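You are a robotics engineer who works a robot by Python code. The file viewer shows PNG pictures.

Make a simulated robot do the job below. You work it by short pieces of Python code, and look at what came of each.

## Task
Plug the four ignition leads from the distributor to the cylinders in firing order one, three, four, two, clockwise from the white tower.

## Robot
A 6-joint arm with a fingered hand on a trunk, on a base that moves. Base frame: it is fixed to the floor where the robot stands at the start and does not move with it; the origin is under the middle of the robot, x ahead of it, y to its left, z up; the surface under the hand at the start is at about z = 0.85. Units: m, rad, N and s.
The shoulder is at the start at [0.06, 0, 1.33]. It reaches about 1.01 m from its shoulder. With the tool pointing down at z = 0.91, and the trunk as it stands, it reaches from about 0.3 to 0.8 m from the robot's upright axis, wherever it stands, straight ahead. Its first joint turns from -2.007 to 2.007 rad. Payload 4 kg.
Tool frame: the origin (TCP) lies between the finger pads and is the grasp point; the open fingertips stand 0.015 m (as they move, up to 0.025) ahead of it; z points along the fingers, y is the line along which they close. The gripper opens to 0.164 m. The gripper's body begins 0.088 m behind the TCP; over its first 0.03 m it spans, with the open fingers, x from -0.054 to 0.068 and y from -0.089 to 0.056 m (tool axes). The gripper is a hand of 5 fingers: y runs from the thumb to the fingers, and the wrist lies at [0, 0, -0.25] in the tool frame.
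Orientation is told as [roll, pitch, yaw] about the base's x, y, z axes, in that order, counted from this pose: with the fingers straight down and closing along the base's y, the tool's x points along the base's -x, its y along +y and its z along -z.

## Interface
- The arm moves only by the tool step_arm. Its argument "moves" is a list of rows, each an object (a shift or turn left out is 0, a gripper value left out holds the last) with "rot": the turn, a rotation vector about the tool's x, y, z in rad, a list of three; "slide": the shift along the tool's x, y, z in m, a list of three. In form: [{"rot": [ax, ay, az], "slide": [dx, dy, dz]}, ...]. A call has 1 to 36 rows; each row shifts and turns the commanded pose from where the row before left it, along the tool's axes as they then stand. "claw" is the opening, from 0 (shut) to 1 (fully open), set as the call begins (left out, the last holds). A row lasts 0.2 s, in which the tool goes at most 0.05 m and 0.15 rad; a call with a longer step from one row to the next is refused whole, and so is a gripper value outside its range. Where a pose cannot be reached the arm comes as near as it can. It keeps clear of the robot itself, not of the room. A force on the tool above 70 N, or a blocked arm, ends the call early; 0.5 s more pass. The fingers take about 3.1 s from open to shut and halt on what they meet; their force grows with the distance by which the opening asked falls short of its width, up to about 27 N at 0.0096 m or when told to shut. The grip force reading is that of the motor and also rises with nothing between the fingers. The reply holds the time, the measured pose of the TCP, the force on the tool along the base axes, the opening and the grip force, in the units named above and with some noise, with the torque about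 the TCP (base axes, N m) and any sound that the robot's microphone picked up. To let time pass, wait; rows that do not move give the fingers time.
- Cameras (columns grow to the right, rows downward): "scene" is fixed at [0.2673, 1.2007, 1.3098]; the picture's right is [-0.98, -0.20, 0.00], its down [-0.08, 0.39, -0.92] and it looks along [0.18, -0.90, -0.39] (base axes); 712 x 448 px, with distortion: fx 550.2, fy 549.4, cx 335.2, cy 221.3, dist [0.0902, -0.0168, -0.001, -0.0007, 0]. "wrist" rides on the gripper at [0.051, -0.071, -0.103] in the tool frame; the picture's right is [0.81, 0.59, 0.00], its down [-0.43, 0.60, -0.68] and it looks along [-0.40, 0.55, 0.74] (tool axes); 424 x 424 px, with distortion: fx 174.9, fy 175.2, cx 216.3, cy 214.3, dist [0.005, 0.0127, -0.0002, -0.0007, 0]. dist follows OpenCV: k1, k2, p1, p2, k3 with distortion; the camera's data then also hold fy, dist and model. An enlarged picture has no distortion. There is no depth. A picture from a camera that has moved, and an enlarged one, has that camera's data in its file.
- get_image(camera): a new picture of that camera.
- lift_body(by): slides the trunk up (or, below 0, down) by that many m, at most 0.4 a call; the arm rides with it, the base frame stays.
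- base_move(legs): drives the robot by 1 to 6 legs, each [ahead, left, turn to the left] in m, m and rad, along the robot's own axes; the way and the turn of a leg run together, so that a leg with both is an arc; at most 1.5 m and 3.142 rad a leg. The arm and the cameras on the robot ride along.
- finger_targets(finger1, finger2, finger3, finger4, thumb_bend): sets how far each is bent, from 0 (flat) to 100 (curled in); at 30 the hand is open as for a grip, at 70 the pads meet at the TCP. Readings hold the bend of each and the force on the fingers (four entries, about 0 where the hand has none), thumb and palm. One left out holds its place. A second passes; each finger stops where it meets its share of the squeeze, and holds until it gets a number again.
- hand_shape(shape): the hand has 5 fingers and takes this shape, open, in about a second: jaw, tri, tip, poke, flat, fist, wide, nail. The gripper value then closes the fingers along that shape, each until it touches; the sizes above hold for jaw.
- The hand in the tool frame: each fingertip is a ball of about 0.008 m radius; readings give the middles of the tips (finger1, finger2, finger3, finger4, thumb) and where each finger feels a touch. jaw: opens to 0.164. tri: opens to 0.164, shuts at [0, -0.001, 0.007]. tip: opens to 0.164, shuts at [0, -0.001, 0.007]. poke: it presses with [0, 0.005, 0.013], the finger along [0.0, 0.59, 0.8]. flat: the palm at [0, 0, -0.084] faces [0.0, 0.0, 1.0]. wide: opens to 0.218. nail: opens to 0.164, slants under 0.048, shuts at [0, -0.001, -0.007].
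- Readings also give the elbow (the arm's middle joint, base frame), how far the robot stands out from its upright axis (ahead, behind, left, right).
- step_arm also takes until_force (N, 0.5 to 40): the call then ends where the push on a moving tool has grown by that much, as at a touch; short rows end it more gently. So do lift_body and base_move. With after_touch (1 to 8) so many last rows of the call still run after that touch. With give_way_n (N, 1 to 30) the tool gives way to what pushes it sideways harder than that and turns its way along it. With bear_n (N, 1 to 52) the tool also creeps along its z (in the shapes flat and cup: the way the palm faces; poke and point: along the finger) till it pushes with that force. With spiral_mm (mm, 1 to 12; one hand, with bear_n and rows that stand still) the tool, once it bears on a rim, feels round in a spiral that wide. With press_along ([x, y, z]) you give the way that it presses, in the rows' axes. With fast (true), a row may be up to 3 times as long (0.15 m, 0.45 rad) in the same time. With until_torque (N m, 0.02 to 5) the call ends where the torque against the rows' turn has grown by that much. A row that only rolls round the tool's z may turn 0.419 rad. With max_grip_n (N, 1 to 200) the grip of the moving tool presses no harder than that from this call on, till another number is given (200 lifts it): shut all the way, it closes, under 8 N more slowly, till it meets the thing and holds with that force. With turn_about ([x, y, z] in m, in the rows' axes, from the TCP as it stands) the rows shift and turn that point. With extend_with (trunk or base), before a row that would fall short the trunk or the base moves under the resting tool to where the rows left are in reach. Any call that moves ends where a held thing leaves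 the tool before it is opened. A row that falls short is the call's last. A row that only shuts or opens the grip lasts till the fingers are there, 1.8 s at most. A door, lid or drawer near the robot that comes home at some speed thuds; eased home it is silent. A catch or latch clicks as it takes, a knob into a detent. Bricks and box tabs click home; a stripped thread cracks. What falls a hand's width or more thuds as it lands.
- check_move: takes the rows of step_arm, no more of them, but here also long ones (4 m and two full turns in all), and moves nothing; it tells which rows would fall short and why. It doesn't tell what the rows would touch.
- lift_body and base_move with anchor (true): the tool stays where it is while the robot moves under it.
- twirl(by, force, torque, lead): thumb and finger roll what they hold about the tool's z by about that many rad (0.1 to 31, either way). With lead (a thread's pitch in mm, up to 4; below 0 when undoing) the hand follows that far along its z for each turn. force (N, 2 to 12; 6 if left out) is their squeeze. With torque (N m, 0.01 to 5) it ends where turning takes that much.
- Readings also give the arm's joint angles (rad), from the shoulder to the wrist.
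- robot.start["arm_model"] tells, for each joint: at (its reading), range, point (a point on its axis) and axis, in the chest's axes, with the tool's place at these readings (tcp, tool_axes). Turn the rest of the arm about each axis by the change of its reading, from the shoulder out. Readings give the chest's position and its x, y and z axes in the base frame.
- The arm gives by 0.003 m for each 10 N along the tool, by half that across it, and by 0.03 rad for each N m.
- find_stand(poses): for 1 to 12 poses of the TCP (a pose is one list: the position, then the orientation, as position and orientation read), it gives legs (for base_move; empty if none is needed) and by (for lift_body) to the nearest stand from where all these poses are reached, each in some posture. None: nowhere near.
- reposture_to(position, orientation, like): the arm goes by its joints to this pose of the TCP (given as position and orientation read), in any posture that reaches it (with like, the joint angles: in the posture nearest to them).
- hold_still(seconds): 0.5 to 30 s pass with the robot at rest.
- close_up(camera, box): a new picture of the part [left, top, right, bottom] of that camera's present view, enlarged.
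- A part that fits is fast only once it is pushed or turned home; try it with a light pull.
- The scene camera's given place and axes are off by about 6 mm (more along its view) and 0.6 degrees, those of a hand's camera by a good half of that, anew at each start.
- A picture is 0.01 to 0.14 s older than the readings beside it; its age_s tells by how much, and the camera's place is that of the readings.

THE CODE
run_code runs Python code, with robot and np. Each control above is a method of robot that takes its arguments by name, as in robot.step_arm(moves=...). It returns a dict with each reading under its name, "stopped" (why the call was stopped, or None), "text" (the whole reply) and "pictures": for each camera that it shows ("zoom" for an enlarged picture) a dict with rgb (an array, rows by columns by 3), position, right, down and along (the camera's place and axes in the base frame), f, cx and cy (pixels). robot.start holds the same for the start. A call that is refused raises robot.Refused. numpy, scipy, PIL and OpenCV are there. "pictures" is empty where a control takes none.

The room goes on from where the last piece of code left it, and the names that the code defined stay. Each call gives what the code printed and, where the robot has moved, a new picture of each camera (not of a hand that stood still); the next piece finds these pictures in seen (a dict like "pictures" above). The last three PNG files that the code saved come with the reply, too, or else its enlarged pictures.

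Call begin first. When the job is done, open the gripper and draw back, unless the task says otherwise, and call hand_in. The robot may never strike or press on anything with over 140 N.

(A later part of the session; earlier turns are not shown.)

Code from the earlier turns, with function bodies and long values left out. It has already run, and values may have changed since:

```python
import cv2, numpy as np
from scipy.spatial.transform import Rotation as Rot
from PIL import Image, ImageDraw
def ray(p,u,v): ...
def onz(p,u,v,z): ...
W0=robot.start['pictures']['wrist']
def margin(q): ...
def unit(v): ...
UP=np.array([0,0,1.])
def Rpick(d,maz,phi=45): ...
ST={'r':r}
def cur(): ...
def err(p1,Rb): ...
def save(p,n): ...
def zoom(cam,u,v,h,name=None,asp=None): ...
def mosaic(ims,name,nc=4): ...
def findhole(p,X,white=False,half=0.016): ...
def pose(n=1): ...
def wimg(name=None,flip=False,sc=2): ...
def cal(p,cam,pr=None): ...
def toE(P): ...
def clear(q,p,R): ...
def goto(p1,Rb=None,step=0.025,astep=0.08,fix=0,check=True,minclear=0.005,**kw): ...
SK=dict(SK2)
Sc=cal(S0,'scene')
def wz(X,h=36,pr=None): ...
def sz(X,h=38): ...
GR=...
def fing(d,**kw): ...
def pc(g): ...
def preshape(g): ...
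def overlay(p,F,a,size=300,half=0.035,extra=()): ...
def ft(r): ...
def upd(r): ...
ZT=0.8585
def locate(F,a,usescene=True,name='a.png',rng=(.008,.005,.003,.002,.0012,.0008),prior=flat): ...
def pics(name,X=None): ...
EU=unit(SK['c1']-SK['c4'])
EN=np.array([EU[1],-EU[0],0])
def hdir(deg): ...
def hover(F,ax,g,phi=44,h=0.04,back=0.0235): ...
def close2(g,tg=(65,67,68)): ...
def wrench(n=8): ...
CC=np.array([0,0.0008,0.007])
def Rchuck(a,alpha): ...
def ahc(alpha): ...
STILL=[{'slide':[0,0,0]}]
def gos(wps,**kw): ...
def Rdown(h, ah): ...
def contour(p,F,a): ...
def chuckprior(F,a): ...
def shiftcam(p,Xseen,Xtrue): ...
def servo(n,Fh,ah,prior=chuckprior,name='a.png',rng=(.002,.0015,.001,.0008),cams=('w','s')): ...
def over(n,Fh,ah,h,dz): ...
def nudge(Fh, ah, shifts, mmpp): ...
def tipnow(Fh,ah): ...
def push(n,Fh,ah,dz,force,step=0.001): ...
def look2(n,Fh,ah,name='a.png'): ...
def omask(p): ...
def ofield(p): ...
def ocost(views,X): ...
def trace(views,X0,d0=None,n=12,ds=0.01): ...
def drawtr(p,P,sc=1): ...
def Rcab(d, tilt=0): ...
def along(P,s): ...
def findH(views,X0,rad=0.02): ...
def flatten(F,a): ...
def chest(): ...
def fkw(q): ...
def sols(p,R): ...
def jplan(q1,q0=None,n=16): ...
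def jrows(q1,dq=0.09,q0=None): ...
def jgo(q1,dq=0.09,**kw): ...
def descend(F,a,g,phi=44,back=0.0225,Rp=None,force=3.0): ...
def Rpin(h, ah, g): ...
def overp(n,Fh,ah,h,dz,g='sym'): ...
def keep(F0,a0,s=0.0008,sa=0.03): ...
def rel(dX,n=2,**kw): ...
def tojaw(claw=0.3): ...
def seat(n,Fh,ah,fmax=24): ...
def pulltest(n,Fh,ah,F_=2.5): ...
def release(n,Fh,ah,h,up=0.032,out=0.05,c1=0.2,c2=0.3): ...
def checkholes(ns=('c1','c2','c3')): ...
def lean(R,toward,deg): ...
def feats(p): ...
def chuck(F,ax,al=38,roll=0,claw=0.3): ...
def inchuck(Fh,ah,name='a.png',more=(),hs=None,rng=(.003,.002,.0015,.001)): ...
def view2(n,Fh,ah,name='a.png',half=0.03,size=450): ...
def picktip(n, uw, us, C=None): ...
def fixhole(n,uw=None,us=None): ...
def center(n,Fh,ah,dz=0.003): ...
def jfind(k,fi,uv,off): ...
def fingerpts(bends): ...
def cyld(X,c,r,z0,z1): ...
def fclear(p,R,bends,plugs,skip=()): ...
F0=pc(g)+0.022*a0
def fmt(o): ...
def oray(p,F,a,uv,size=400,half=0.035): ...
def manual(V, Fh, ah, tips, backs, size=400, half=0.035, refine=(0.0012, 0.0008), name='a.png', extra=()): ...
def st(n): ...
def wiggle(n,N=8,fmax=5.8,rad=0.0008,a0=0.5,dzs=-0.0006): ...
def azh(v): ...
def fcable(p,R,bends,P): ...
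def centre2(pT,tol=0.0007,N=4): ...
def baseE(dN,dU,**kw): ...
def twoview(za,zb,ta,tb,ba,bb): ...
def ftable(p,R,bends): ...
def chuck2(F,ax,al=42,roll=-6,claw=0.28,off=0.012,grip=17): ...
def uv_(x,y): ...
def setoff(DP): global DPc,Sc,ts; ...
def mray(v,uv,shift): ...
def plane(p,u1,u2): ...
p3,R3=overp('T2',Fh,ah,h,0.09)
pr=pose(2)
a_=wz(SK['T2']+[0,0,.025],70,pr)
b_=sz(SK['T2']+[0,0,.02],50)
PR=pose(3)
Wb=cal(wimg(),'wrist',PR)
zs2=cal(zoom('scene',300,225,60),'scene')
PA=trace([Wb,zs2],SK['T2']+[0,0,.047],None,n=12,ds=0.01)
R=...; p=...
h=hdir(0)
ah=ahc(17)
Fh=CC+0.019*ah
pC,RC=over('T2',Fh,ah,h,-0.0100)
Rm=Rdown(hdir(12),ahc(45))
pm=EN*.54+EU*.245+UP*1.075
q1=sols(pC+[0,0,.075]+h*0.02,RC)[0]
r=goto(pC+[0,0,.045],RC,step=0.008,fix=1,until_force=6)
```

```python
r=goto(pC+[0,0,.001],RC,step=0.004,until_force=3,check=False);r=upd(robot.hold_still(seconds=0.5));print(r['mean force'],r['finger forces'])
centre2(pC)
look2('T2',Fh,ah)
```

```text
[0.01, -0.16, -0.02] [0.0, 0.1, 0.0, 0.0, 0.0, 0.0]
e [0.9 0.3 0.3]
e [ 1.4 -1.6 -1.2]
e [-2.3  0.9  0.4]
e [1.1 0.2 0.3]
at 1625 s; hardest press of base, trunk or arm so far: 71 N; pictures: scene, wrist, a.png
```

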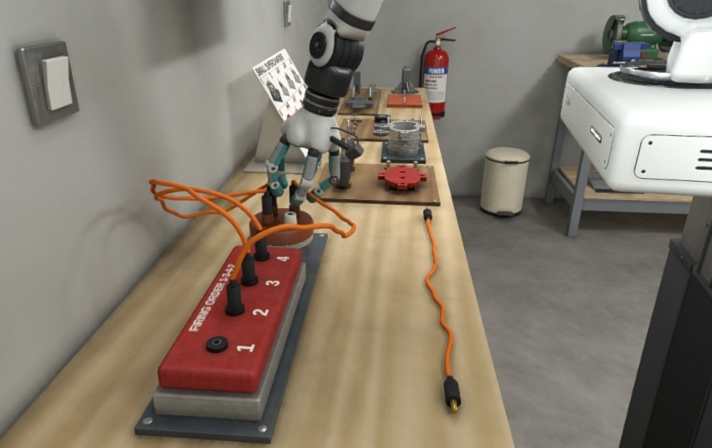

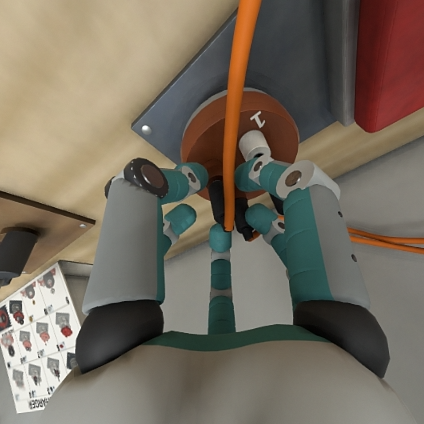

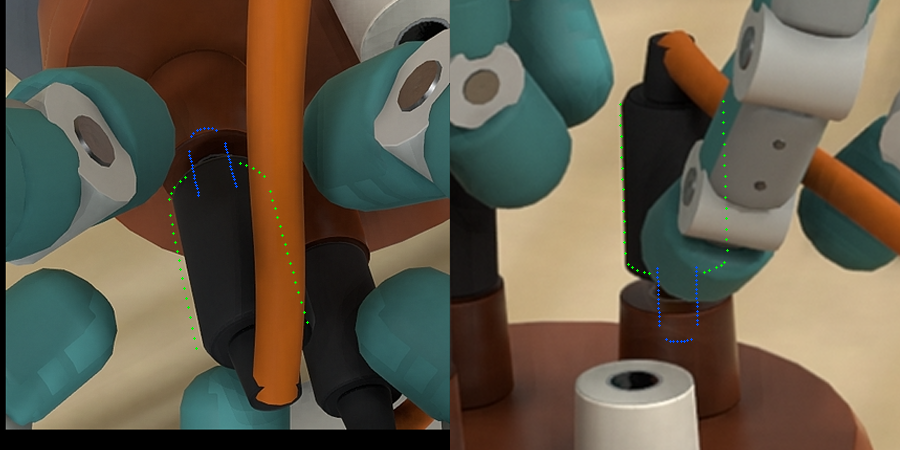

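```python
r=upd(robot.step_arm(moves=STILL*6,claw=0.18,max_grip_n=10))
r=upd(robot.step_arm(moves=STILL*10,claw=0.0));ft(r);e,f=st('T2')
r=upd(robot.step_arm(moves=STILL*6,claw=0.0,max_grip_n=22));r=upd(robot.hold_still(seconds=1));ft(r);e,f=st('T2')
if np.hypot(*f[:2])<4: ok=seat('T2',Fh,ah,fmax=25)
look2('T2',Fh,ah)
```

```text
jaw F 7.1 bend [67.0, 67.0, 67.0, 67.0, 67.0] ff [8.8, 7.5, 8.7, 5.9, 8.2, 0.0] tips [[14.7, -4.5, 6.6], [8.8, 11.9, 6.7], [-9.1, 12.6, 6.9], [-14.2, -3.9, 5.7], [-0.2, -14.4, 6.8]]
[-0.4 -1.  -9.3] [-0.95, 0.36, 0.36] [8.9, 7.5, 8.5, 6.0, 8.2, 0.0] [67.0, 67.0, 67.0, 67.0, 67.0]
jaw F 17.9 bend [67.0, 67.0, 67.0, 68.0, 67.0] ff [18.0, 16.0, 16.8, 14.0, 17.8, 0.0] tips [[13.0, -3.8, 7.6], [9.6, 10.9, 6.6], [-8.9, 10.2, 6.8], [-12.7, -4.5, 6.2], [0.2, -13.4, 6.0]]
[-0.6 -0.9 -9.6] [-1.38, 1.16, -0.02] [17.9, 16.0, 16.8, 13.9, 17.6, 0.0] [67.0, 67.0, 67.0, 68.0, 67.0]
tip-hole mm [ -1.5   0.1 -10.2] F [-2.63, 0.47, 4.05] ff [22.2, 20.7, 21.0, 18.6, 22.1, 0.1]
tip-hole mm [ -1.2   0.3 -10.4] F [-3.4, 0.27, 7.1] ff [22.4, 21.0, 21.1, 19.0, 23.2, 0.0]
tip-hole mm [ -0.8  -0.3 -11.3] F [-2.16, 1.21, 10.93] ff [23.0, 22.0, 21.8, 19.3, 22.5, 0.0]
tip-hole mm [ -1.   -0.3 -13. ] F [-2.72, 1.34, 12.06] ff [24.0, 22.2, 23.1, 19.5, 24.4, 0.0]
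>> heard: snap
tip-hole mm [ -1.1   0.2 -13.9] F [-2.1, 0.8, 10.42] ff [23.5, 22.8, 24.0, 19.4, 23.9, 0.0]
tip-hole mm [ -1.    0.2 -16.4] F [-1.74, 0.98, 11.18] ff [23.7, 23.4, 24.2, 19.3, 24.2, 0.1]
tip-hole mm [ -0.9   0.1 -16.6] F [-2.4, 3.0, 15.74] ff [24.4, 23.9, 24.5, 18.8, 24.6, 0.1]
snapped True
at 1644 s; hardest press of base, trunk or arm so far: 71 N; pictures: scene, wrist, a.png
```

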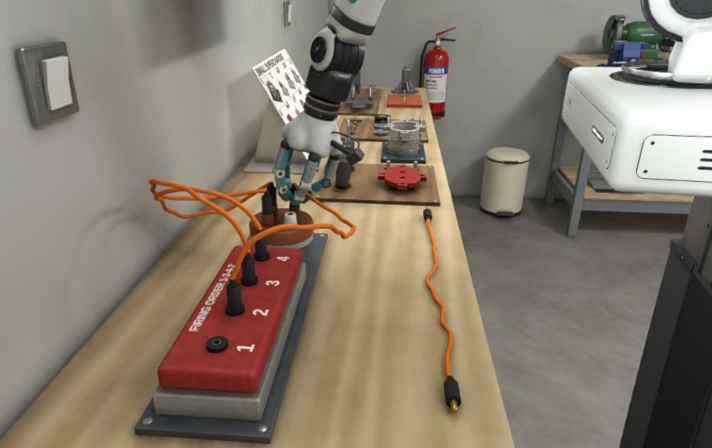

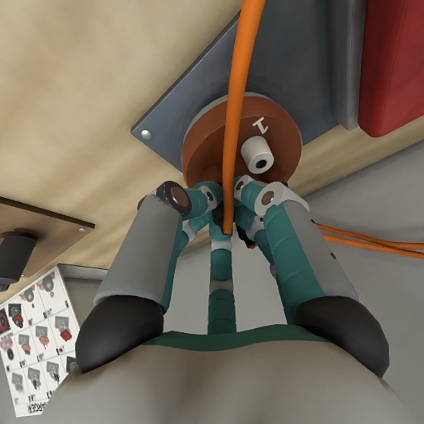

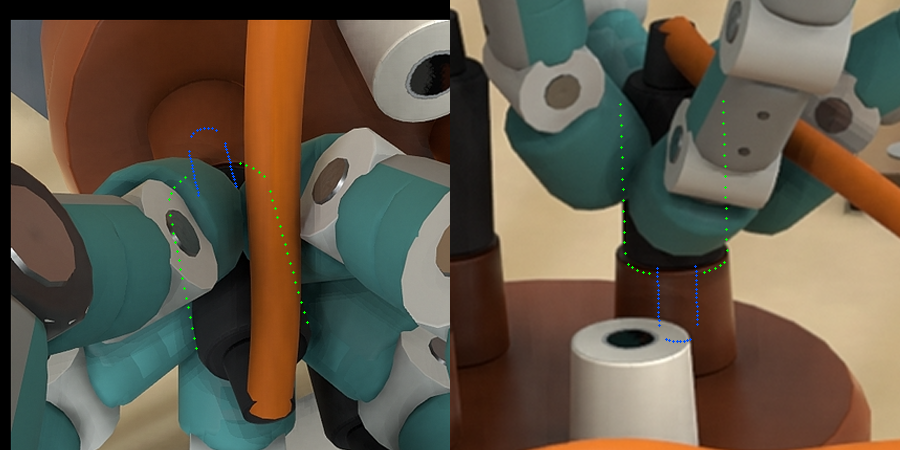

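```python
pulltest('T2',Fh,ah)
release('T2',Fh,ah,h,up=0.05,out=0.05,c1=0.25,c2=0.27)
p,R=cur();r=goto(p+[0,0,.08]+h*0.03+EU*0.03,R,step=0.012,until_force=8)
PR=pose(3);Wb=cal(wimg(),'wrist',PR);zs2=cal(zoom('scene',290,240,75),'scene');save(zs2,'a.png')
```

```text
pull [-0.96, -0.07, -3.54] tip [ -0.9   0.3 -14.9]
[0.0, 0.1, 0.0, 0.0, 0.0, 0.1]
[-0.5, -0.2, -1.1] [0.0, 0.0, 0.1, 0.0, 0.0, 0.0]
at 1673 s; hardest press of base, trunk or arm so far: 71 N; pictures: scene, wrist, a.png
```

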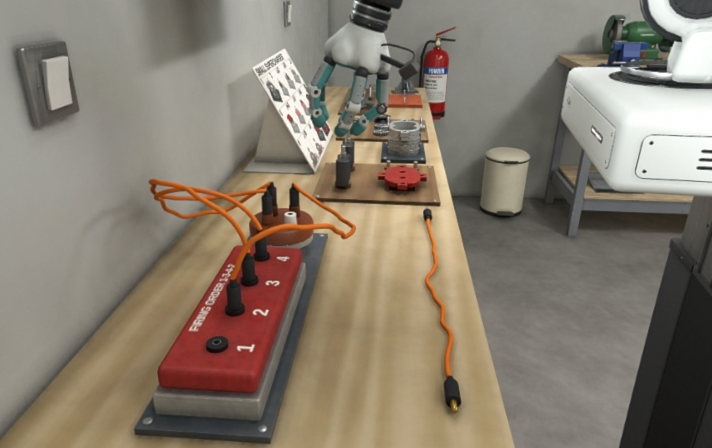

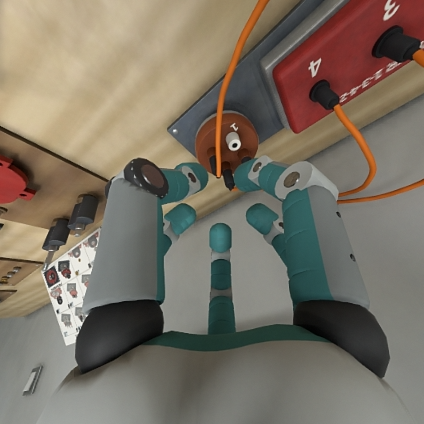

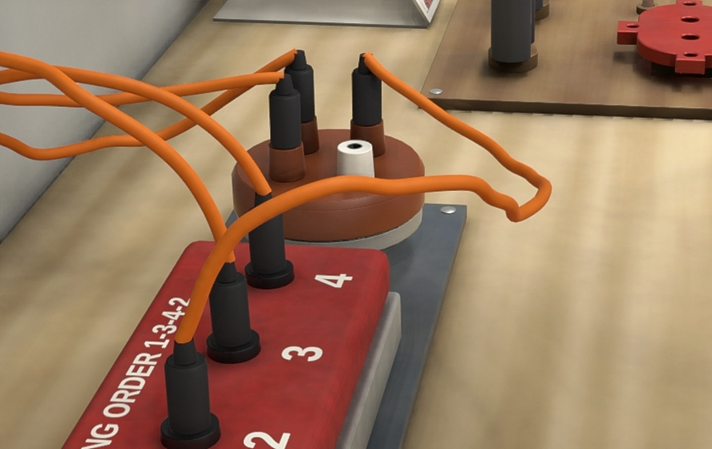

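```python
r=upd(robot.lift_body(by=0.11))
r=baseE(0,0.15)
g='sym';preshape(g);r=fing({1:61,3:61})
FD=onz(Sc,454,399,ZT);aD=unit(onz(Sc,455,411,ZT)-onz(Sc,450,378,ZT));print(toE(FD),toE(aD))
pH,RH=hover(FD,aD,g,h=0.20);qs=sols(pH,RH);print(qs,ST['r']['joint angles']);jplan(qs[0])
pP,RP=hover(FD,aD,g,h=0.0);print(sols(pP,RP)[0])
for N_,U_,z_,ph in ((.36,.78,.87,44),(.42,.915,.87,44),(.42,.88,.775,-2)):
    R_=Rpick(EU,GR[g]['maz'],ph);p_=EN*N_+EU*U_+UP*z_-R_@pc(g);q=sols(p_,R_)[0];print(q,margin(q),clear(q,p_,R_),ftable(p_,R_,[52,66,100,66,52]))
```

```text
chest [[-0.0099  0.564   1.4057]] None
fingers F 0.1 bend [52.0, 57.0, 100.0, 56.0, 52.0] ff [0.0, 0.0, 0.0, 0.0, 0.0, 0.0] tips [[42.1, -14.0, 7.2], [20.4, 28.3, 7.9], [11.8, -16.8, -46.6], [-34.2, -11.9, 8.1], [0.1, -44.9, 6.6]]
[[0.3058 0.636  0.8585]] [[-0.0104  0.9999  0.    ]]
[array([ 0.3237,  0.6896,  0.    ,  2.4716,  1.1517,  0.7593, -0.6526]), array([ 0.3237,  0.6896,  0.    ,  2.4716, -1.9899, -0.7593,  2.489 ])] [0.25, 0.175, 0.0, 2.299, 0.267, 0.398, -0.583]
jplan [ 0.3237  0.6896  0.      2.4716  1.1517  0.7593 -0.6526] margin 0.09 (0.177, 'palm-panel') tcp lo [0.306  0.4246 1.0699] hi [0.479  0.6116 1.2157]
[ 0.3243  1.3394  0.      2.0638  1.4153  0.6897 -1.0038]
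[-0.2595  1.3026  0.      2.0204  1.902   0.8116 -0.8752] 0.5452162058514354 (0.058, 'palm-table') 12.5
[-0.5628  1.3132  0.      1.7659  1.9695  0.7416 -0.544 ] 0.6721144948427367 (0.062, 'palm-table') 74.1
[-0.8408  1.4542  0.      1.4104 -0.0851  0.3025  1.7623] 1.1111859169959333 (0.045, 'palm-table') 58.2
at 1684 s; hardest press of base, trunk or arm so far: 71 N; pictures: scene, wrist
```

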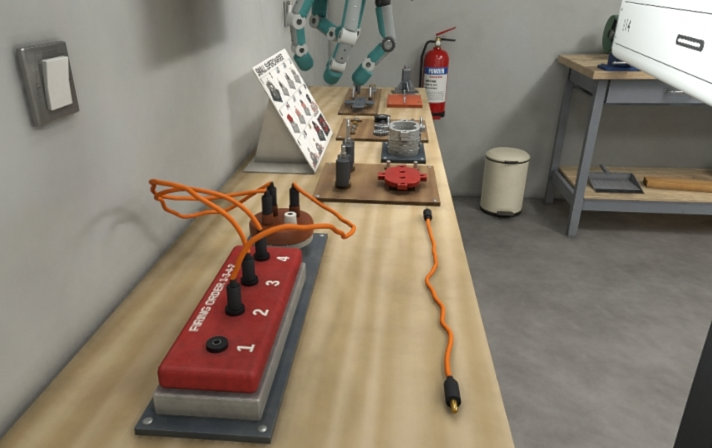

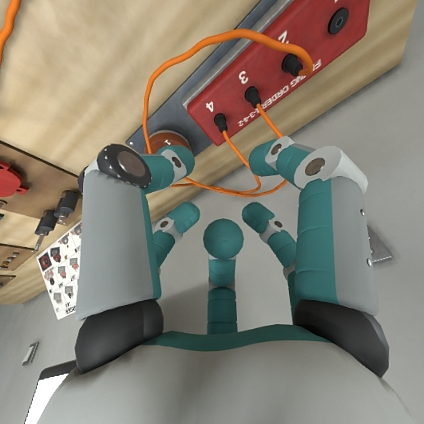

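```python
pH,RH=hover(FD,aD,g,h=0.16);r=jgo(sols(pH,RH)[0],until_force=8)
FD,aD=locate(FD,aD,rng=(.005,.003,.002,.0012,.0008))
pP,RP=hover(FD,aD,g,h=0.045);r=goto(pP,RP,step=0.012,fix=1,until_force=5)
FD,aD=locate(FD,aD,rng=(.003,.002,.0012,.0008))
```

```text
jplan [ 0.3238  0.8327  0.      2.4091  1.2329  0.7295 -0.7632] margin 0.16 (0.177, 'palm-panel') tcp lo [0.306  0.4246 1.0299] hi [0.479  0.6116 1.2157]
q err [-0.0048  0.0033  0.     -0.0001  0.0061  0.0005 -0.0068]
fit [(43, 9), (54, 18)] med 0.127 mm
plug [0.2445 0.6659 0.8573] [[0.3071 0.6395 0.8573]] [-0.1107  0.9923 -0.0562]
fit [(48, 10), (48, 7)] med 0.25 mm
plug [0.2448 0.6659 0.8581] [[0.3074 0.6394 0.8581]] [-0.1028  0.9943 -0.0268]
at 1707 s; hardest press of base, trunk or arm so far: 71 N; pictures: scene, wrist, a.png
```

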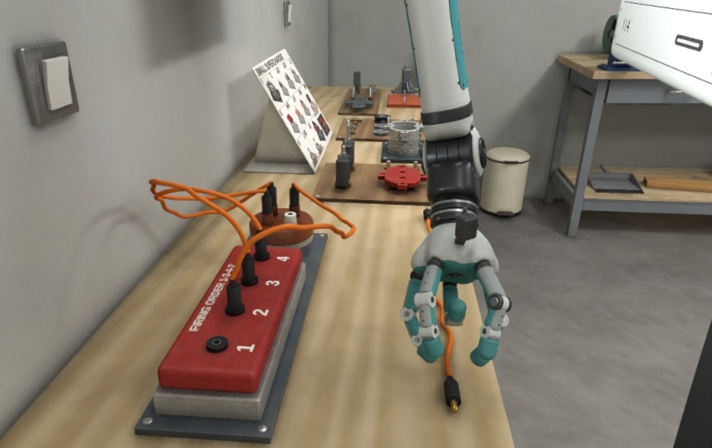

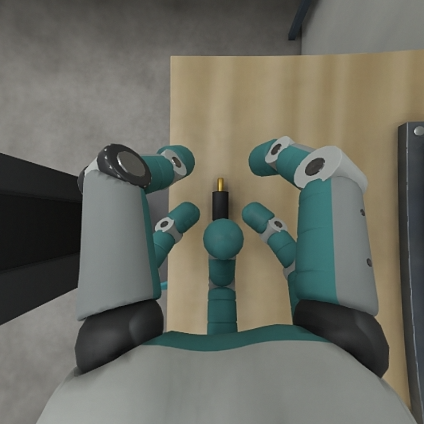

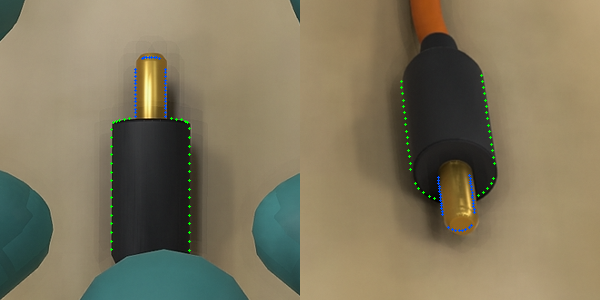

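```python
r=fing({1:62,3:62})
r=descend(FD,aD,g)
close2(g)
p,R=cur();r=goto(p+[0,0,.012],R,step=0.003,check=False);ft(r)
pics('b.png')
```

```text
STOPPED: stopped in row 12: the force on the tool changed by as much as was asked; the commanded po
down err (array([-0.0011,  0.0009, -0.0003]), array([ 0.0012, -0.0021,  0.0039])) [1.15, 1.99, 5.64] [0.0, 3.0, 0.0, 2.5, 0.0, 0.0]
fingers F 8.0 bend [52.0, 65.0, 100.0, 67.0, 52.0] ff [0.0, 8.5, 0.0, 7.2, 0.0, 0.0] tips [[42.1, -14.0, 7.2], [9.7, 11.6, 9.4], [11.8, -16.8, -46.6], [-12.4, -4.3, 6.2], [0.1, -44.9, 6.6]]
[None, [0.006, 0.0103, 0.0102], None, [-0.0088, -0.0011, 0.0093], None]
fingers F 6.5 bend [52.0, 65.0, 100.0, 67.0, 52.0] ff [0.0, 7.1, 0.0, 6.7, 0.1, 0.0] tips [[42.1, -14.0, 7.2], [9.7, 11.6, 9.4], [11.8, -16.8, -46.6], [-12.4, -4.3, 6.2], [0.1, -44.9, 6.6]]
at 1721 s; hardest press of base, trunk or arm so far: 71 N; pictures: scene, wrist, b.png
```

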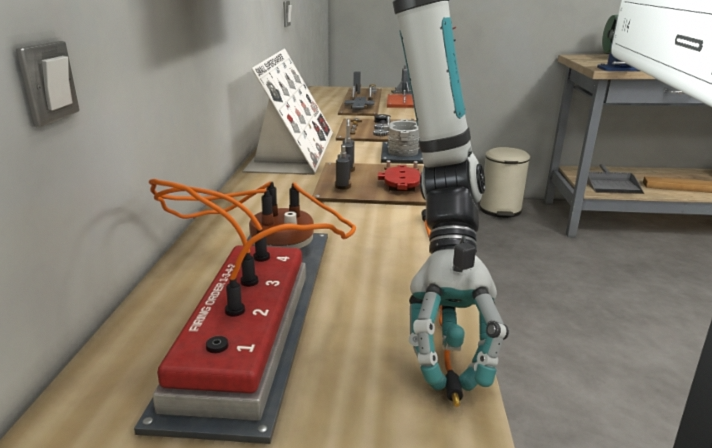

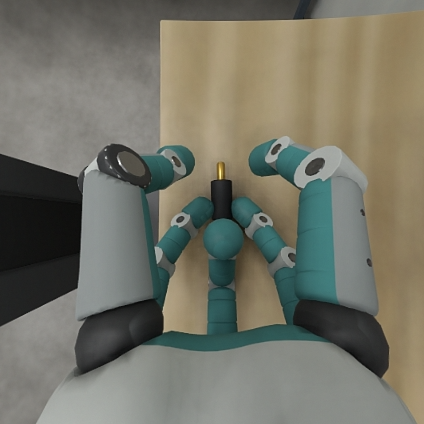

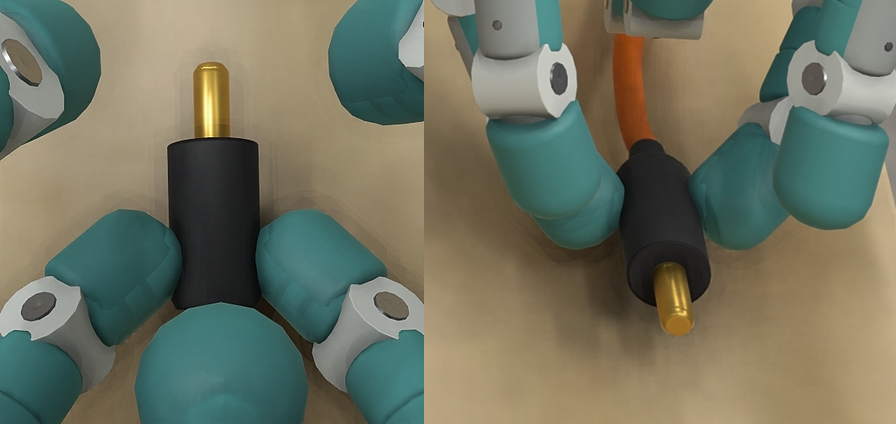

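```python
def pinchpose(N_,U_,z_,ph,dg=95):
    R_=Rpick(hdir(dg),GR[g]['maz'],ph);return EN*N_+EU*U_+UP*z_-R_@pc(g),R_
W=[pinchpose(.36,.72,.875,44,100),pinchpose(.405,.84,.875,44,100),pinchpose(.415,.914,.872,44,97),pinchpose(.415,.909,.835,24,97),pinchpose(.413,.893,.797,6,97),pinchpose(.412,.880,.778,-2,97)]
print([ftable(p_,R_,[52,66,100,66,52]) for p_,R_ in W])
gos(W[:3],step=0.008,astep=0.04,until_force=5);ft(ST['r']);print(ST['r']['ft_force'])
```

```text
[np.float64(17.5), np.float64(27.5), np.float64(70.8), np.float64(65.4), np.float64(58.3), np.float64(52.5)]
[0.2894 0.7502 0.8839] [-0.0747  1.3026  0.      2.1116  1.9714  0.8419 -0.9922] {'margin': 0.45, 'err': 0.0, 'jump': 0.04, 'wmin': 0.7, 'clear': (0.059, 'palm-table')}
[0.3227 0.874  0.8839] [-0.4361  1.285   0.      1.9687  2.1711  0.8264 -0.7603] {'margin': 0.46, 'err': 0.0, 'jump': 0.03, 'wmin': 0.83, 'clear': (0.063, 'palm-table')}
[0.3256 0.9486 0.8809] [-0.597   1.299   0.      1.8413  2.1852  0.7667 -0.6254] {'margin': 0.59, 'err': 0.0, 'jump': 0.01, 'wmin': 0.77, 'clear': (0.061, 'palm-table')}
fingers F 6.7 bend [52.0, 65.0, 100.0, 67.0, 52.0] ff [0.0, 6.8, 0.0, 6.7, 0.0, 0.0] tips [[42.1, -14.0, 7.2], [9.8, 11.7, 8.7], [11.8, -16.8, -46.6], [-12.4, -4.3, 6.2], [0.1, -44.9, 6.6]]
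[0.1, 0.0, -0.3]
at 1735 s; hardest press of base, trunk or arm so far: 71 N; pictures: scene, wrist
```

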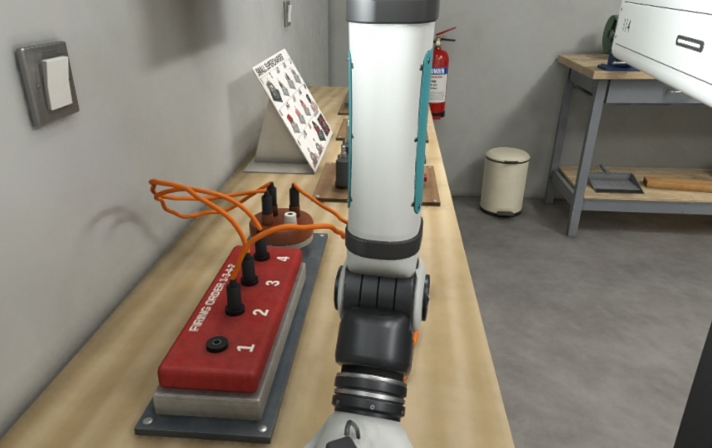

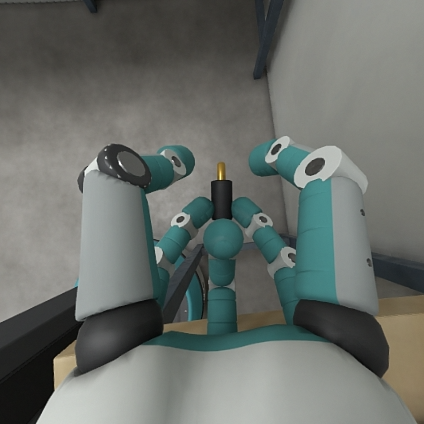

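```python
gos(W[3:],step=0.005,astep=0.025,until_force=5);ft(ST['r']);print(ST['r']['ft_force'])
pr=pose(2);z0=wz(pr[0]+pr[1]@F0,50,pr)
r=fing({1:62,3:62});r=upd(robot.hold_still(seconds=1.5));ft(r)
pr=pose(2);z1=wz(pr[0]+pr[1]@F0,50,pr);Image.fromarray(np.hstack([z0['rgb'],z1['rgb']])).save('a.png')
```

```text
[0.3262 0.9467 0.8436] [-0.7221  1.2825  0.      1.7478  2.0877  0.3526 -0.386 ] {'margin': 0.67, 'err': 0.0, 'jump': 0.03, 'wmin': 0.35, 'clear': (0.062, 'palm-table')}
[0.3258 0.9331 0.8045] [-0.8181  1.3662  0.      1.5626  0.4799  0.1531  1.3078] {'margin': 0.8, 'err': 0.0, 'jump': 0.19, 'wmin': 0.13, 'clear': (0.054, 'palm-table')}
[0.3261 0.9211 0.7848] [-0.8481  1.434   0.      1.4528 -0.0791  0.2833  1.8864] {'margin': 1.01, 'err': 0.0, 'jump': 0.06, 'wmin': 0.16, 'clear': (0.047, 'palm-table')}
fingers F 6.4 bend [52.0, 65.0, 100.0, 68.0, 52.0] ff [0.0, 6.7, 0.0, 6.7, 0.0, 0.0] tips [[42.1, -14.0, 7.2], [8.7, 13.2, 9.3], [11.8, -16.8, -46.6], [-11.0, -5.4, 6.8], [0.1, -44.9, 6.6]]
[0.4, 0.0, 0.4]
fingers F 0.0 bend [52.0, 62.0, 100.0, 62.0, 52.0] ff [0.0, 0.0, 0.0, 0.0, 0.1, 0.0] tips [[42.1, -14.0, 7.2], [14.2, 19.0, 6.9], [11.8, -16.8, -46.6], [-22.2, -7.3, 7.5], [0.1, -44.9, 6.6]]
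at 1748 s; hardest press of base, trunk or arm so far: 71 N; pictures: scene, wrist, a.png
```

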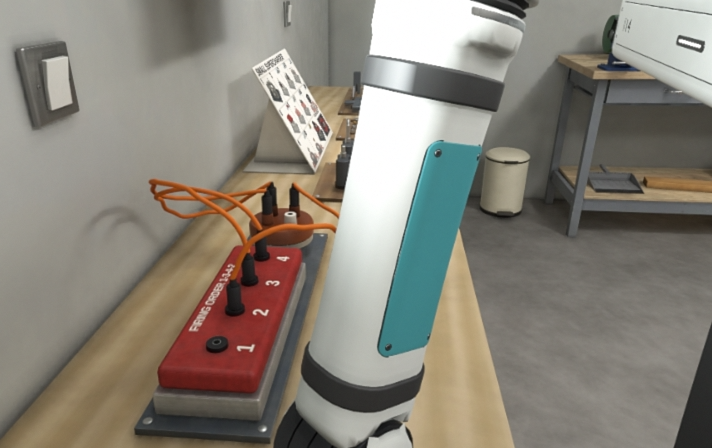

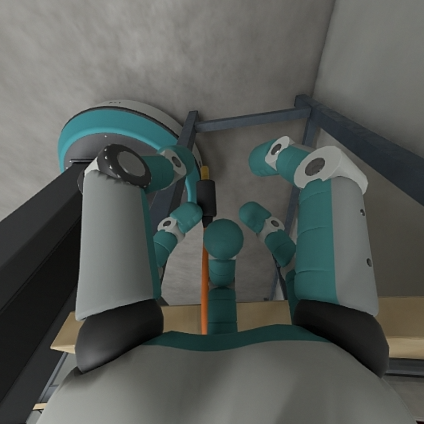

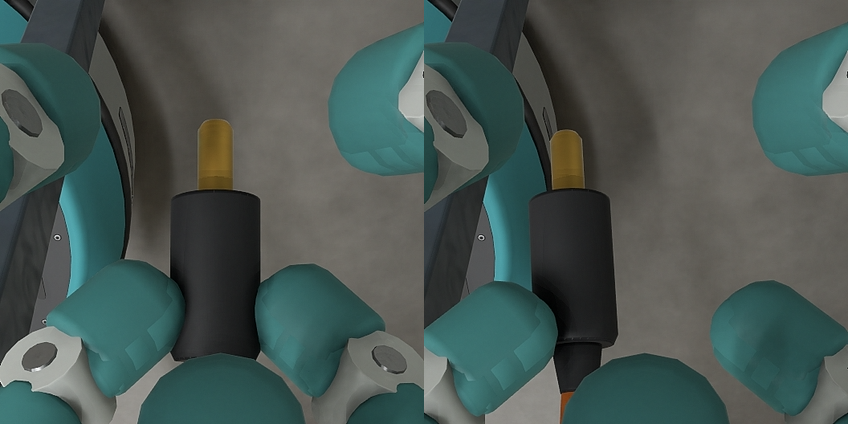

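```python
p,R=cur();r=goto(p+[0,0,.11]+EU*0.01,R,step=0.008,until_force=5)
tojaw(0.3)
FD=EN*.40+EU*.892+UP*.75
Rg=Rchuck(unit(EU*.7-UP*.7),42)
pv1=EN*.33+EU*.89+UP*.88
r=goto(pv1,Rg,step=0.015,astep=0.05);PRa=pose(3);zDa=wz(FD,60,PRa)
pv2=EN*.415+EU*.91+UP*.86
r=goto(pv2,Rg,step=0.015);PRb=pose(3);zDb=wz(FD,60,PRb);print(ST['r']['joint angles'])
Image.fromarray(np.hstack([zDa['rgb'],zDb['rgb']])).save('a.png')
```

```text
jaw F 0.0 bend [58.0, 58.0, 58.0, 59.0, 58.0] ff [0.0, 0.0, 0.0, 0.0, 0.1, 0.1] tips [[30.4, -10.8, 5.9], [18.9, 26.3, 6.0], [-18.8, 26.0, 6.4], [-29.7, -10.3, 6.1], [0.3, -32.5, 6.8]]
[-0.853, 1.23, 0.0, 1.625, 0.15, 0.25, 2.176]
at 1771 s; hardest press of base, trunk or arm so far: 71 N; pictures: scene, wrist, a.png
```

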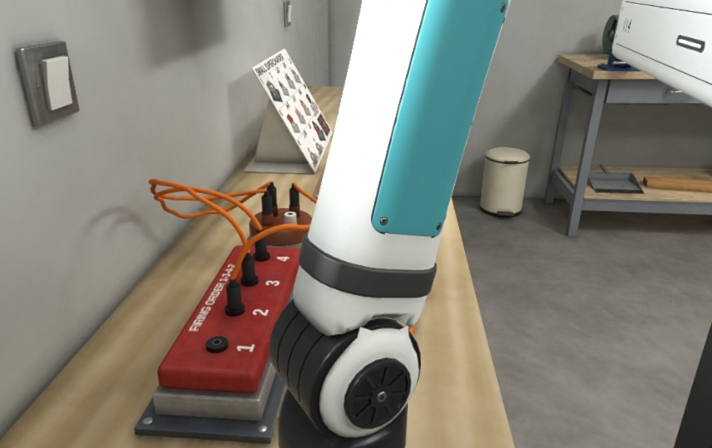

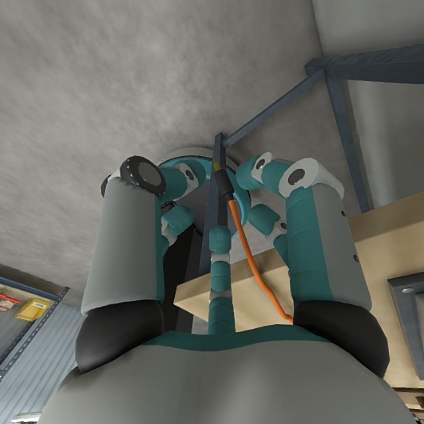

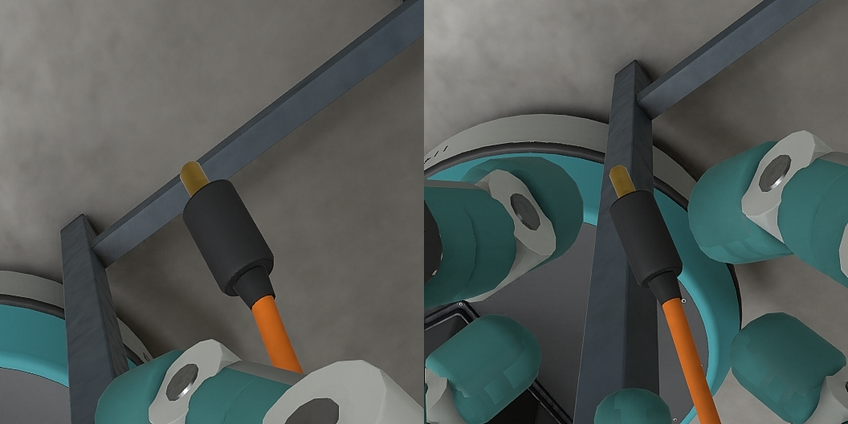

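```python
FD,aD=twoview(zDa,zDb,(190,170),(194,174),(260,298),(246,298))
for al in (38,42):
  for roll in (0,8):
    Rg=Rot.from_rotvec(aD*np.radians(roll)).as_matrix()@Rchuck(aD,al);pg=FD-0.0195*aD-Rg@CC
    print(al,roll,toE(Rg[:,2]),[ftable(pg+[0,0,d],Rg,[58]*5) for d in (0.03,0)],[ (q.round(2),clear(q,pg,Rg)) for q in sols(pg,Rg)][:1])
```

```text
tip [[0.4003 0.9046 0.7397]] miss [0.1201 0.1201] axis [[ 0.0224  0.6637 -0.7477]]
fit [(21, 13), (19, 0)] med 0.029 mm
[[0.3997 0.8956 0.7515]] [[ 0.0179  0.6695 -0.7426]]
38 0 [[ 0.0019  0.0706 -0.9975]] [np.float64(16.4), np.float64(16.4)] [(array([-0.82,  1.44,  0.  ,  1.52,  0.38,  0.14,  1.94]), (0.028, 'palm-table'))]
38 8 [[-0.0836  0.0773 -0.9935]] [np.float64(12.9), np.float64(12.9)] [(array([-0.79,  1.46,  0.  ,  1.46,  0.46,  0.26,  1.95]), (0.027, 'palm-table'))]
42 0 [[ 0.      0.0009 -1.    ]] [np.float64(19.8), np.float64(19.8)] [(array([-0.85,  1.45,  0.  ,  1.48,  0.01,  0.21,  2.34]), (0.036, 'palm-table'))]
42 8 [[-0.0929  0.0082 -0.9956]] [np.float64(16.2), np.float64(16.2)] [(array([-0.81,  1.47,  0.  ,  1.42,  0.21,  0.33,  2.21]), (0.035, 'palm-table'))]
at 1771 s; hardest press of base, trunk or arm so far: 71 N; pictures: a.png
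```

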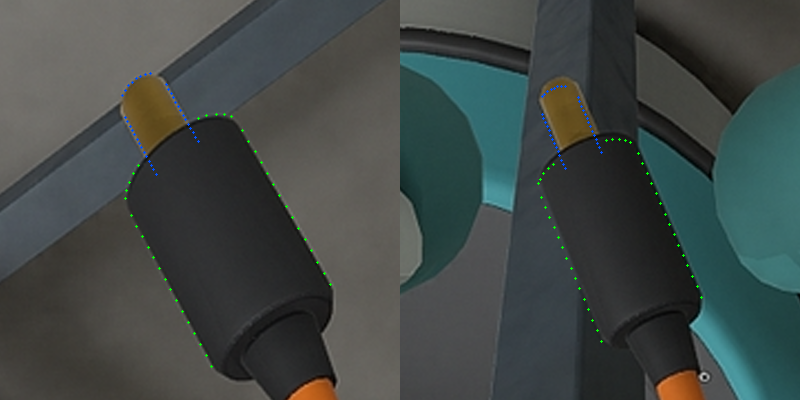

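```python
pg,Rg=chuck2(FD-0.0005*aD,aD,al=40,roll=6,off=0.005)
im0=np.array(Image.open('a.png'))
if np.linalg.norm(err(pg,Rg)[0])<0.003 and max(ST['r']['finger forces'])<0.5:
    r=upd(robot.step_arm(moves=STILL*6,claw=0.17))
    r=upd(robot.step_arm(moves=STILL*10,claw=0.0,max_grip_n=17));r=upd(robot.hold_still(seconds=1.5));ft(r);print(r['mean force'])
    pr=pose(2);mosaic([im0,overlay(wz(FD-0.01*aD,45,pr),FD,aD,400)],'a.png',2)
```

```text
[np.float64(37.1), np.float64(20.0), np.float64(17.5), np.float64(15.0)]
[0.3133 0.9219 0.8634] [-0.8165  1.2163  0.      1.6646  0.2579  0.2948  2.1423] {'margin': 0.82, 'err': 0.0, 'jump': 0.01, 'wmin': 0.26, 'clear': (0.098, 'palm-table')}
[0.3133 0.9219 0.8074] [-0.8165  1.3672  0.      1.5374  0.2795  0.2719  2.1198] {'margin': 0.86, 'err': 0.0, 'jump': 0.01, 'wmin': 0.27, 'clear': (0.054, 'palm-table')}
e [-1.   2.   0.8]
e [ 0.3  0.3 -0.9]
(array([ 0.0003,  0.0003, -0.0008]), array([-0.001 , -0.0001, -0.0057])) [0.1, 0.0, 0.0, 0.1, 0.0, 0.0]
jaw F 17.5 bend [68.0, 67.0, 67.0, 68.0, 66.0] ff [16.2, 14.1, 14.4, 14.7, 12.2, 0.0] tips [[12.1, -3.6, 6.3], [10.1, 11.2, 6.0], [-9.9, 12.2, 5.1], [-13.3, -3.9, 5.4], [-0.1, -12.6, 4.9]]
[-0.07, 0.12, -0.2]
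at 1791 s; hardest press of base, trunk or arm so far: 71 N; pictures: scene, wrist, a.png
```

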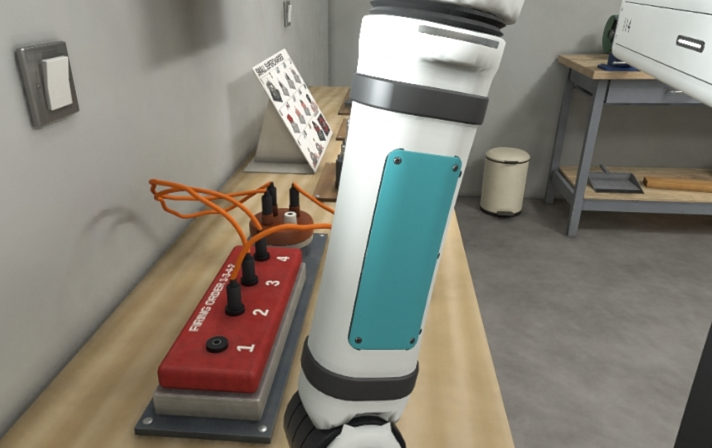

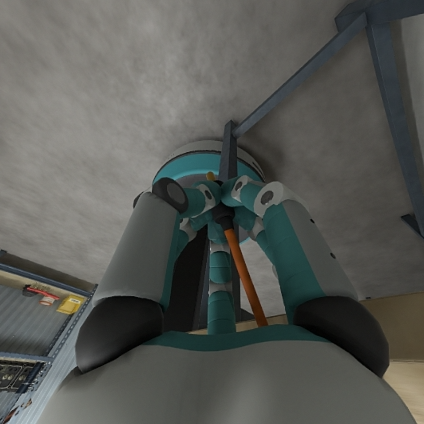

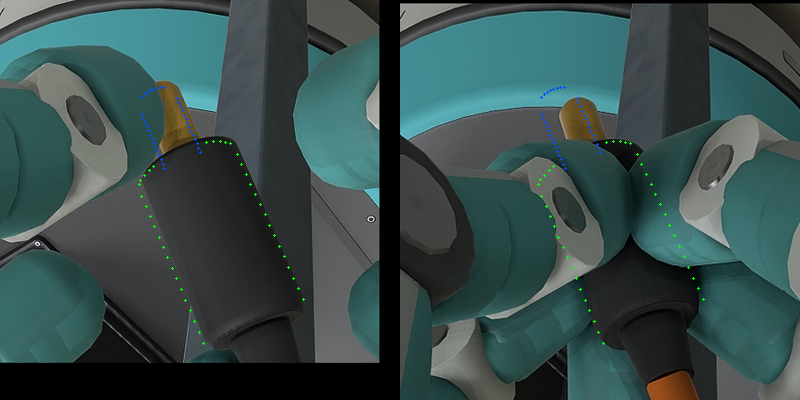

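```python
Wx=cal(W0,'wrist',(EN*.501+EU*.1783+UP*1.0773,R3))
for uv in ((268,268),(288,270),(261,305),(266,325)):
    o,d=ray(Wx,*uv);print(uv,[toE(o+d*(U_-o@EU)/(d@EU))[0].round(3) for U_ in (.7,.8,.9)])
p,R=cur()
r=goto(p+[0,0,.05]+EU*0.008,R,step=0.006,until_force=6,check=False)
r=goto(EN*.405+EU*.875+UP*.91,R,step=0.008,until_force=6)
Ru=Rdown(hdir(100),ahc(12))
gos([(EN*.45+EU*.78+UP*.99,Ru)],step=0.008,astep=0.04,until_force=6);ft(ST['r'])
```

```text
(268, 268) [array([0.656, 0.7  , 1.24 ]), array([0.693, 0.8  , 1.264]), array([0.731, 0.9  , 1.289])]
(288, 270) [array([0.587, 0.7  , 1.231]), array([0.613, 0.8  , 1.254]), array([0.639, 0.9  , 1.277])]
(261, 305) [array([0.673, 0.7  , 1.377]), array([0.713, 0.8  , 1.424]), array([0.753, 0.9  , 1.47 ])]
(266, 325) [array([0.65 , 0.7  , 1.439]), array([0.687, 0.8  , 1.495]), array([0.723, 0.9  , 1.551])]
[0.3733 0.8195 0.99  ] [-0.6887  0.9084  0.      1.8423 -0.2887  0.5563  2.5895] {'margin': 0.41, 'err': 0.0, 'jump': 0.06, 'wmin': 0.33, 'clear': (0.061, 'arm-over3')}
jaw F 16.7 bend [68.0, 67.0, 67.0, 68.0, 66.0] ff [17.5, 14.1, 16.4, 13.8, 12.0, 0.1] tips [[12.1, -3.6, 6.3], [9.5, 12.7, 6.1], [-9.9, 12.2, 5.1], [-13.3, -3.9, 5.4], [-0.1, -12.6, 4.9]]
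at 1804 s; hardest press of base, trunk or arm so far: 71 N; pictures: scene, wrist
```

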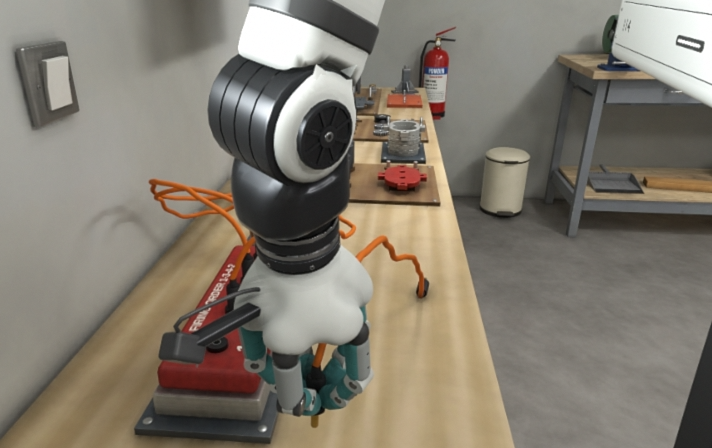

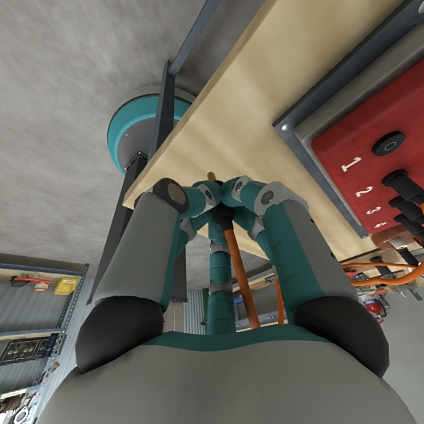

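```python
h=hdir(108);ah=ahc(16);Fh=CC+0.020*ah
pA,RA=over('c1',Fh,ah,h,0.045);pB_,_=over('c1',Fh,ah,h,0.014)
gos([(pA,RA),(pB_,RA)],step=0.008,astep=0.04,until_force=6);r=goto(pB_,RA,fix=1);ft(r)
pr=pose(3)
for n in ('c1',):
    z_=wz(SK[n],30,pr);Xc,sc,r0,im=findhole(z_,SK[n],False,0.0095);print(n,sc,(Xc-SK[n])*1000)
a_=wz(pr[0]+pr[1]@(Fh-0.012*ah),62,pr);b_=sz(pr[0]+pr[1]@(Fh-0.01*ah),44)
mosaic([overlay(v,pr[0]+pr[1]@Fh,pr[1]@ah,450,0.055,extra=[SK['c1']]) for v in (a_,b_)],'a.png',2)
```

```text
[0.5194 0.7025 1.0128] [-0.3768  0.9981  0.      1.5462 -0.3309  0.7842  2.4161] {'margin': 0.41, 'err': 0.0, 'jump': 0.03, 'wmin': 0.57, 'clear': (0.007, 'arm-over2')}
[0.5194 0.7025 0.9818] [-0.3768  1.0683  0.      1.5087 -0.3421  0.7532  2.4316] {'margin': 0.57, 'err': 0.0, 'jump': 0.0, 'wmin': 0.75, 'clear': (0.008, 'arm-over2')}
jaw F 17.2 bend [68.0, 67.0, 67.0, 67.0, 66.0] ff [17.6, 14.3, 17.2, 12.3, 11.8, 0.1] tips [[12.1, -3.6, 6.3], [9.5, 12.7, 6.1], [-9.3, 11.3, 5.1], [-13.3, -3.9, 5.4], [-0.1, -12.6, 4.9]]
c1 0.8423185348510742 [0.1 0.8 0. ]
at 1818 s; hardest press of base, trunk or arm so far: 71 N; pictures: scene, wrist, a.png
```

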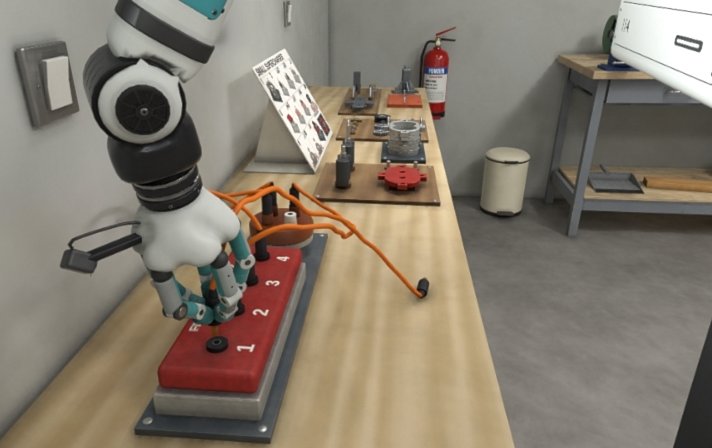

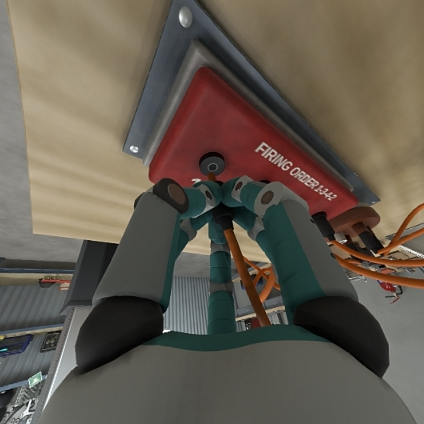

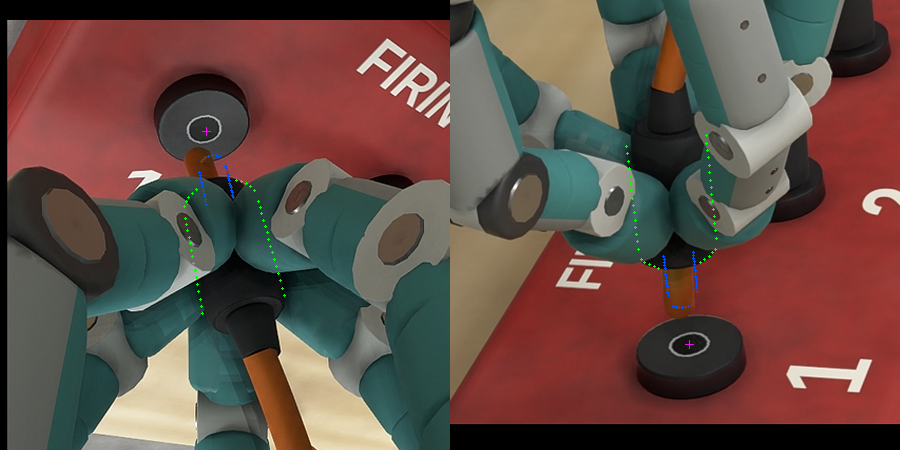

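```python
V=[(a_,pr),(b_,pr)]
Fh,ah=manual(V,Fh,ah,[(202,164),(679,301)],[(260,345),(668,100)],size=450,half=0.055,refine=None,extra=[SK['c1']])
print('alpha',np.degrees(np.arccos(ah[2])),'ring',Fh-ah*(Fh[2]-0.0065)/ah[2],(Fh[2]-0.0065)/ah[2],(tipnow(Fh,ah)-SK['c1'])*1000)
for dg in (108,90,75):
    p_,R_=over('c1',Fh,ah,hdir(dg),0.012);q=sols(p_,R_)[0];print(dg,q.round(2),clear(q,p_,R_),toE(p_-.25*R_[:,2]),fclear(*over('c1',Fh,ah,hdir(dg),-0.0155),[67]*5,['c2','c3'],['c1']))
```

```text
miss [0.11 0.11] manual [-0.0007 -0.0067  0.0272] [-0.0288 -0.3781  0.9253] axis [-0.0069  0.1127 -0.9936]
Fh [-0.0007 -0.0067  0.0272] ah [-0.0288 -0.3781  0.9253] axis [-0.0069  0.1127 -0.9936]
alpha 22.285174565335407 ring [-0.0001  0.0018  0.0065] 0.022402910242259797 [-0.5025  4.2735 11.4968]
108 [-0.42  1.11  0.    1.46 -0.45  0.84  2.55] (0.013, 'arm-over2') [[0.6063 0.7432 1.2124]] ('c2', np.float64(38.1), 1)
90 [-0.45  1.06  0.    1.57 -0.6   0.71  2.41] (0.035, 'arm-over2') [[0.5755 0.7456 1.2124]] ('c2', np.float64(43.8), 2)
75 [-0.45  1.02  0.    1.67 -0.75  0.59  2.31] (0.057, 'arm-over2') [[0.5502 0.7402 1.2124]] ('c2', np.float64(38.2), 2)
at 1818 s; hardest press of base, trunk or arm so far: 71 N; pictures: a.png
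```

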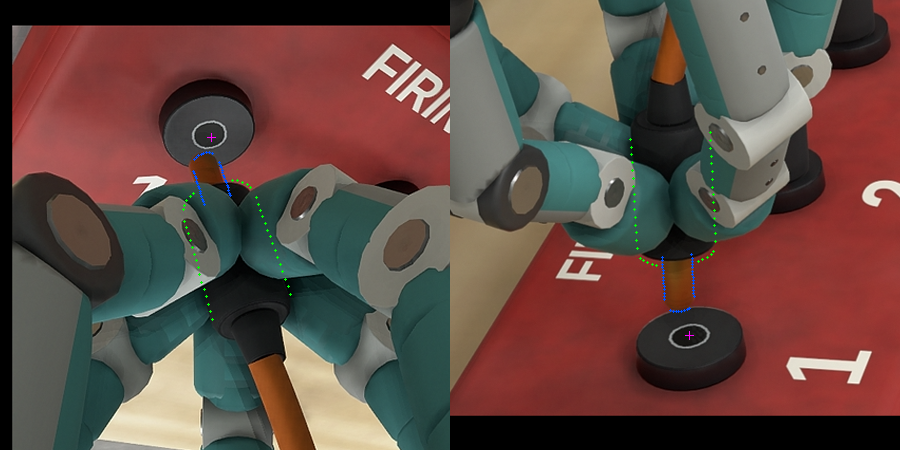

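```python
h=hdir(97)
pA,RA=over('c1',Fh,ah,h,0.014);r=goto(pA,RA,step=0.004,astep=0.03,until_force=5)
pB_,_=over('c1',Fh,ah,h,0.005);r=goto(pB_,RA,step=0.003,fix=1,check=False);ft(r);print(r['ft_force'])
view2('c1',Fh,ah)
```

```text
jaw F 16.3 bend [68.0, 67.0, 67.0, 68.0, 66.0] ff [15.4, 14.5, 14.3, 14.7, 12.8, 0.2] tips [[12.1, -3.6, 6.3], [9.5, 12.7, 6.1], [-9.9, 12.0, 4.6], [-13.3, -3.9, 5.4], [-0.1, -12.6, 4.9]]
[-0.5, -0.5, 0.0]
w hole 0.63 [-0.7 -0.1  0. ]
  mark [202. 162.]
  mark [218. 204.]
s hole 0.83 [0. 0. 0.]
  mark [234. 302.]
  mark [228. 250.]
tip-hole [ 0.3 -0.4  4.4]
at 1824 s; hardest press of base, trunk or arm so far: 71 N; pictures: scene, wrist, a.png
```

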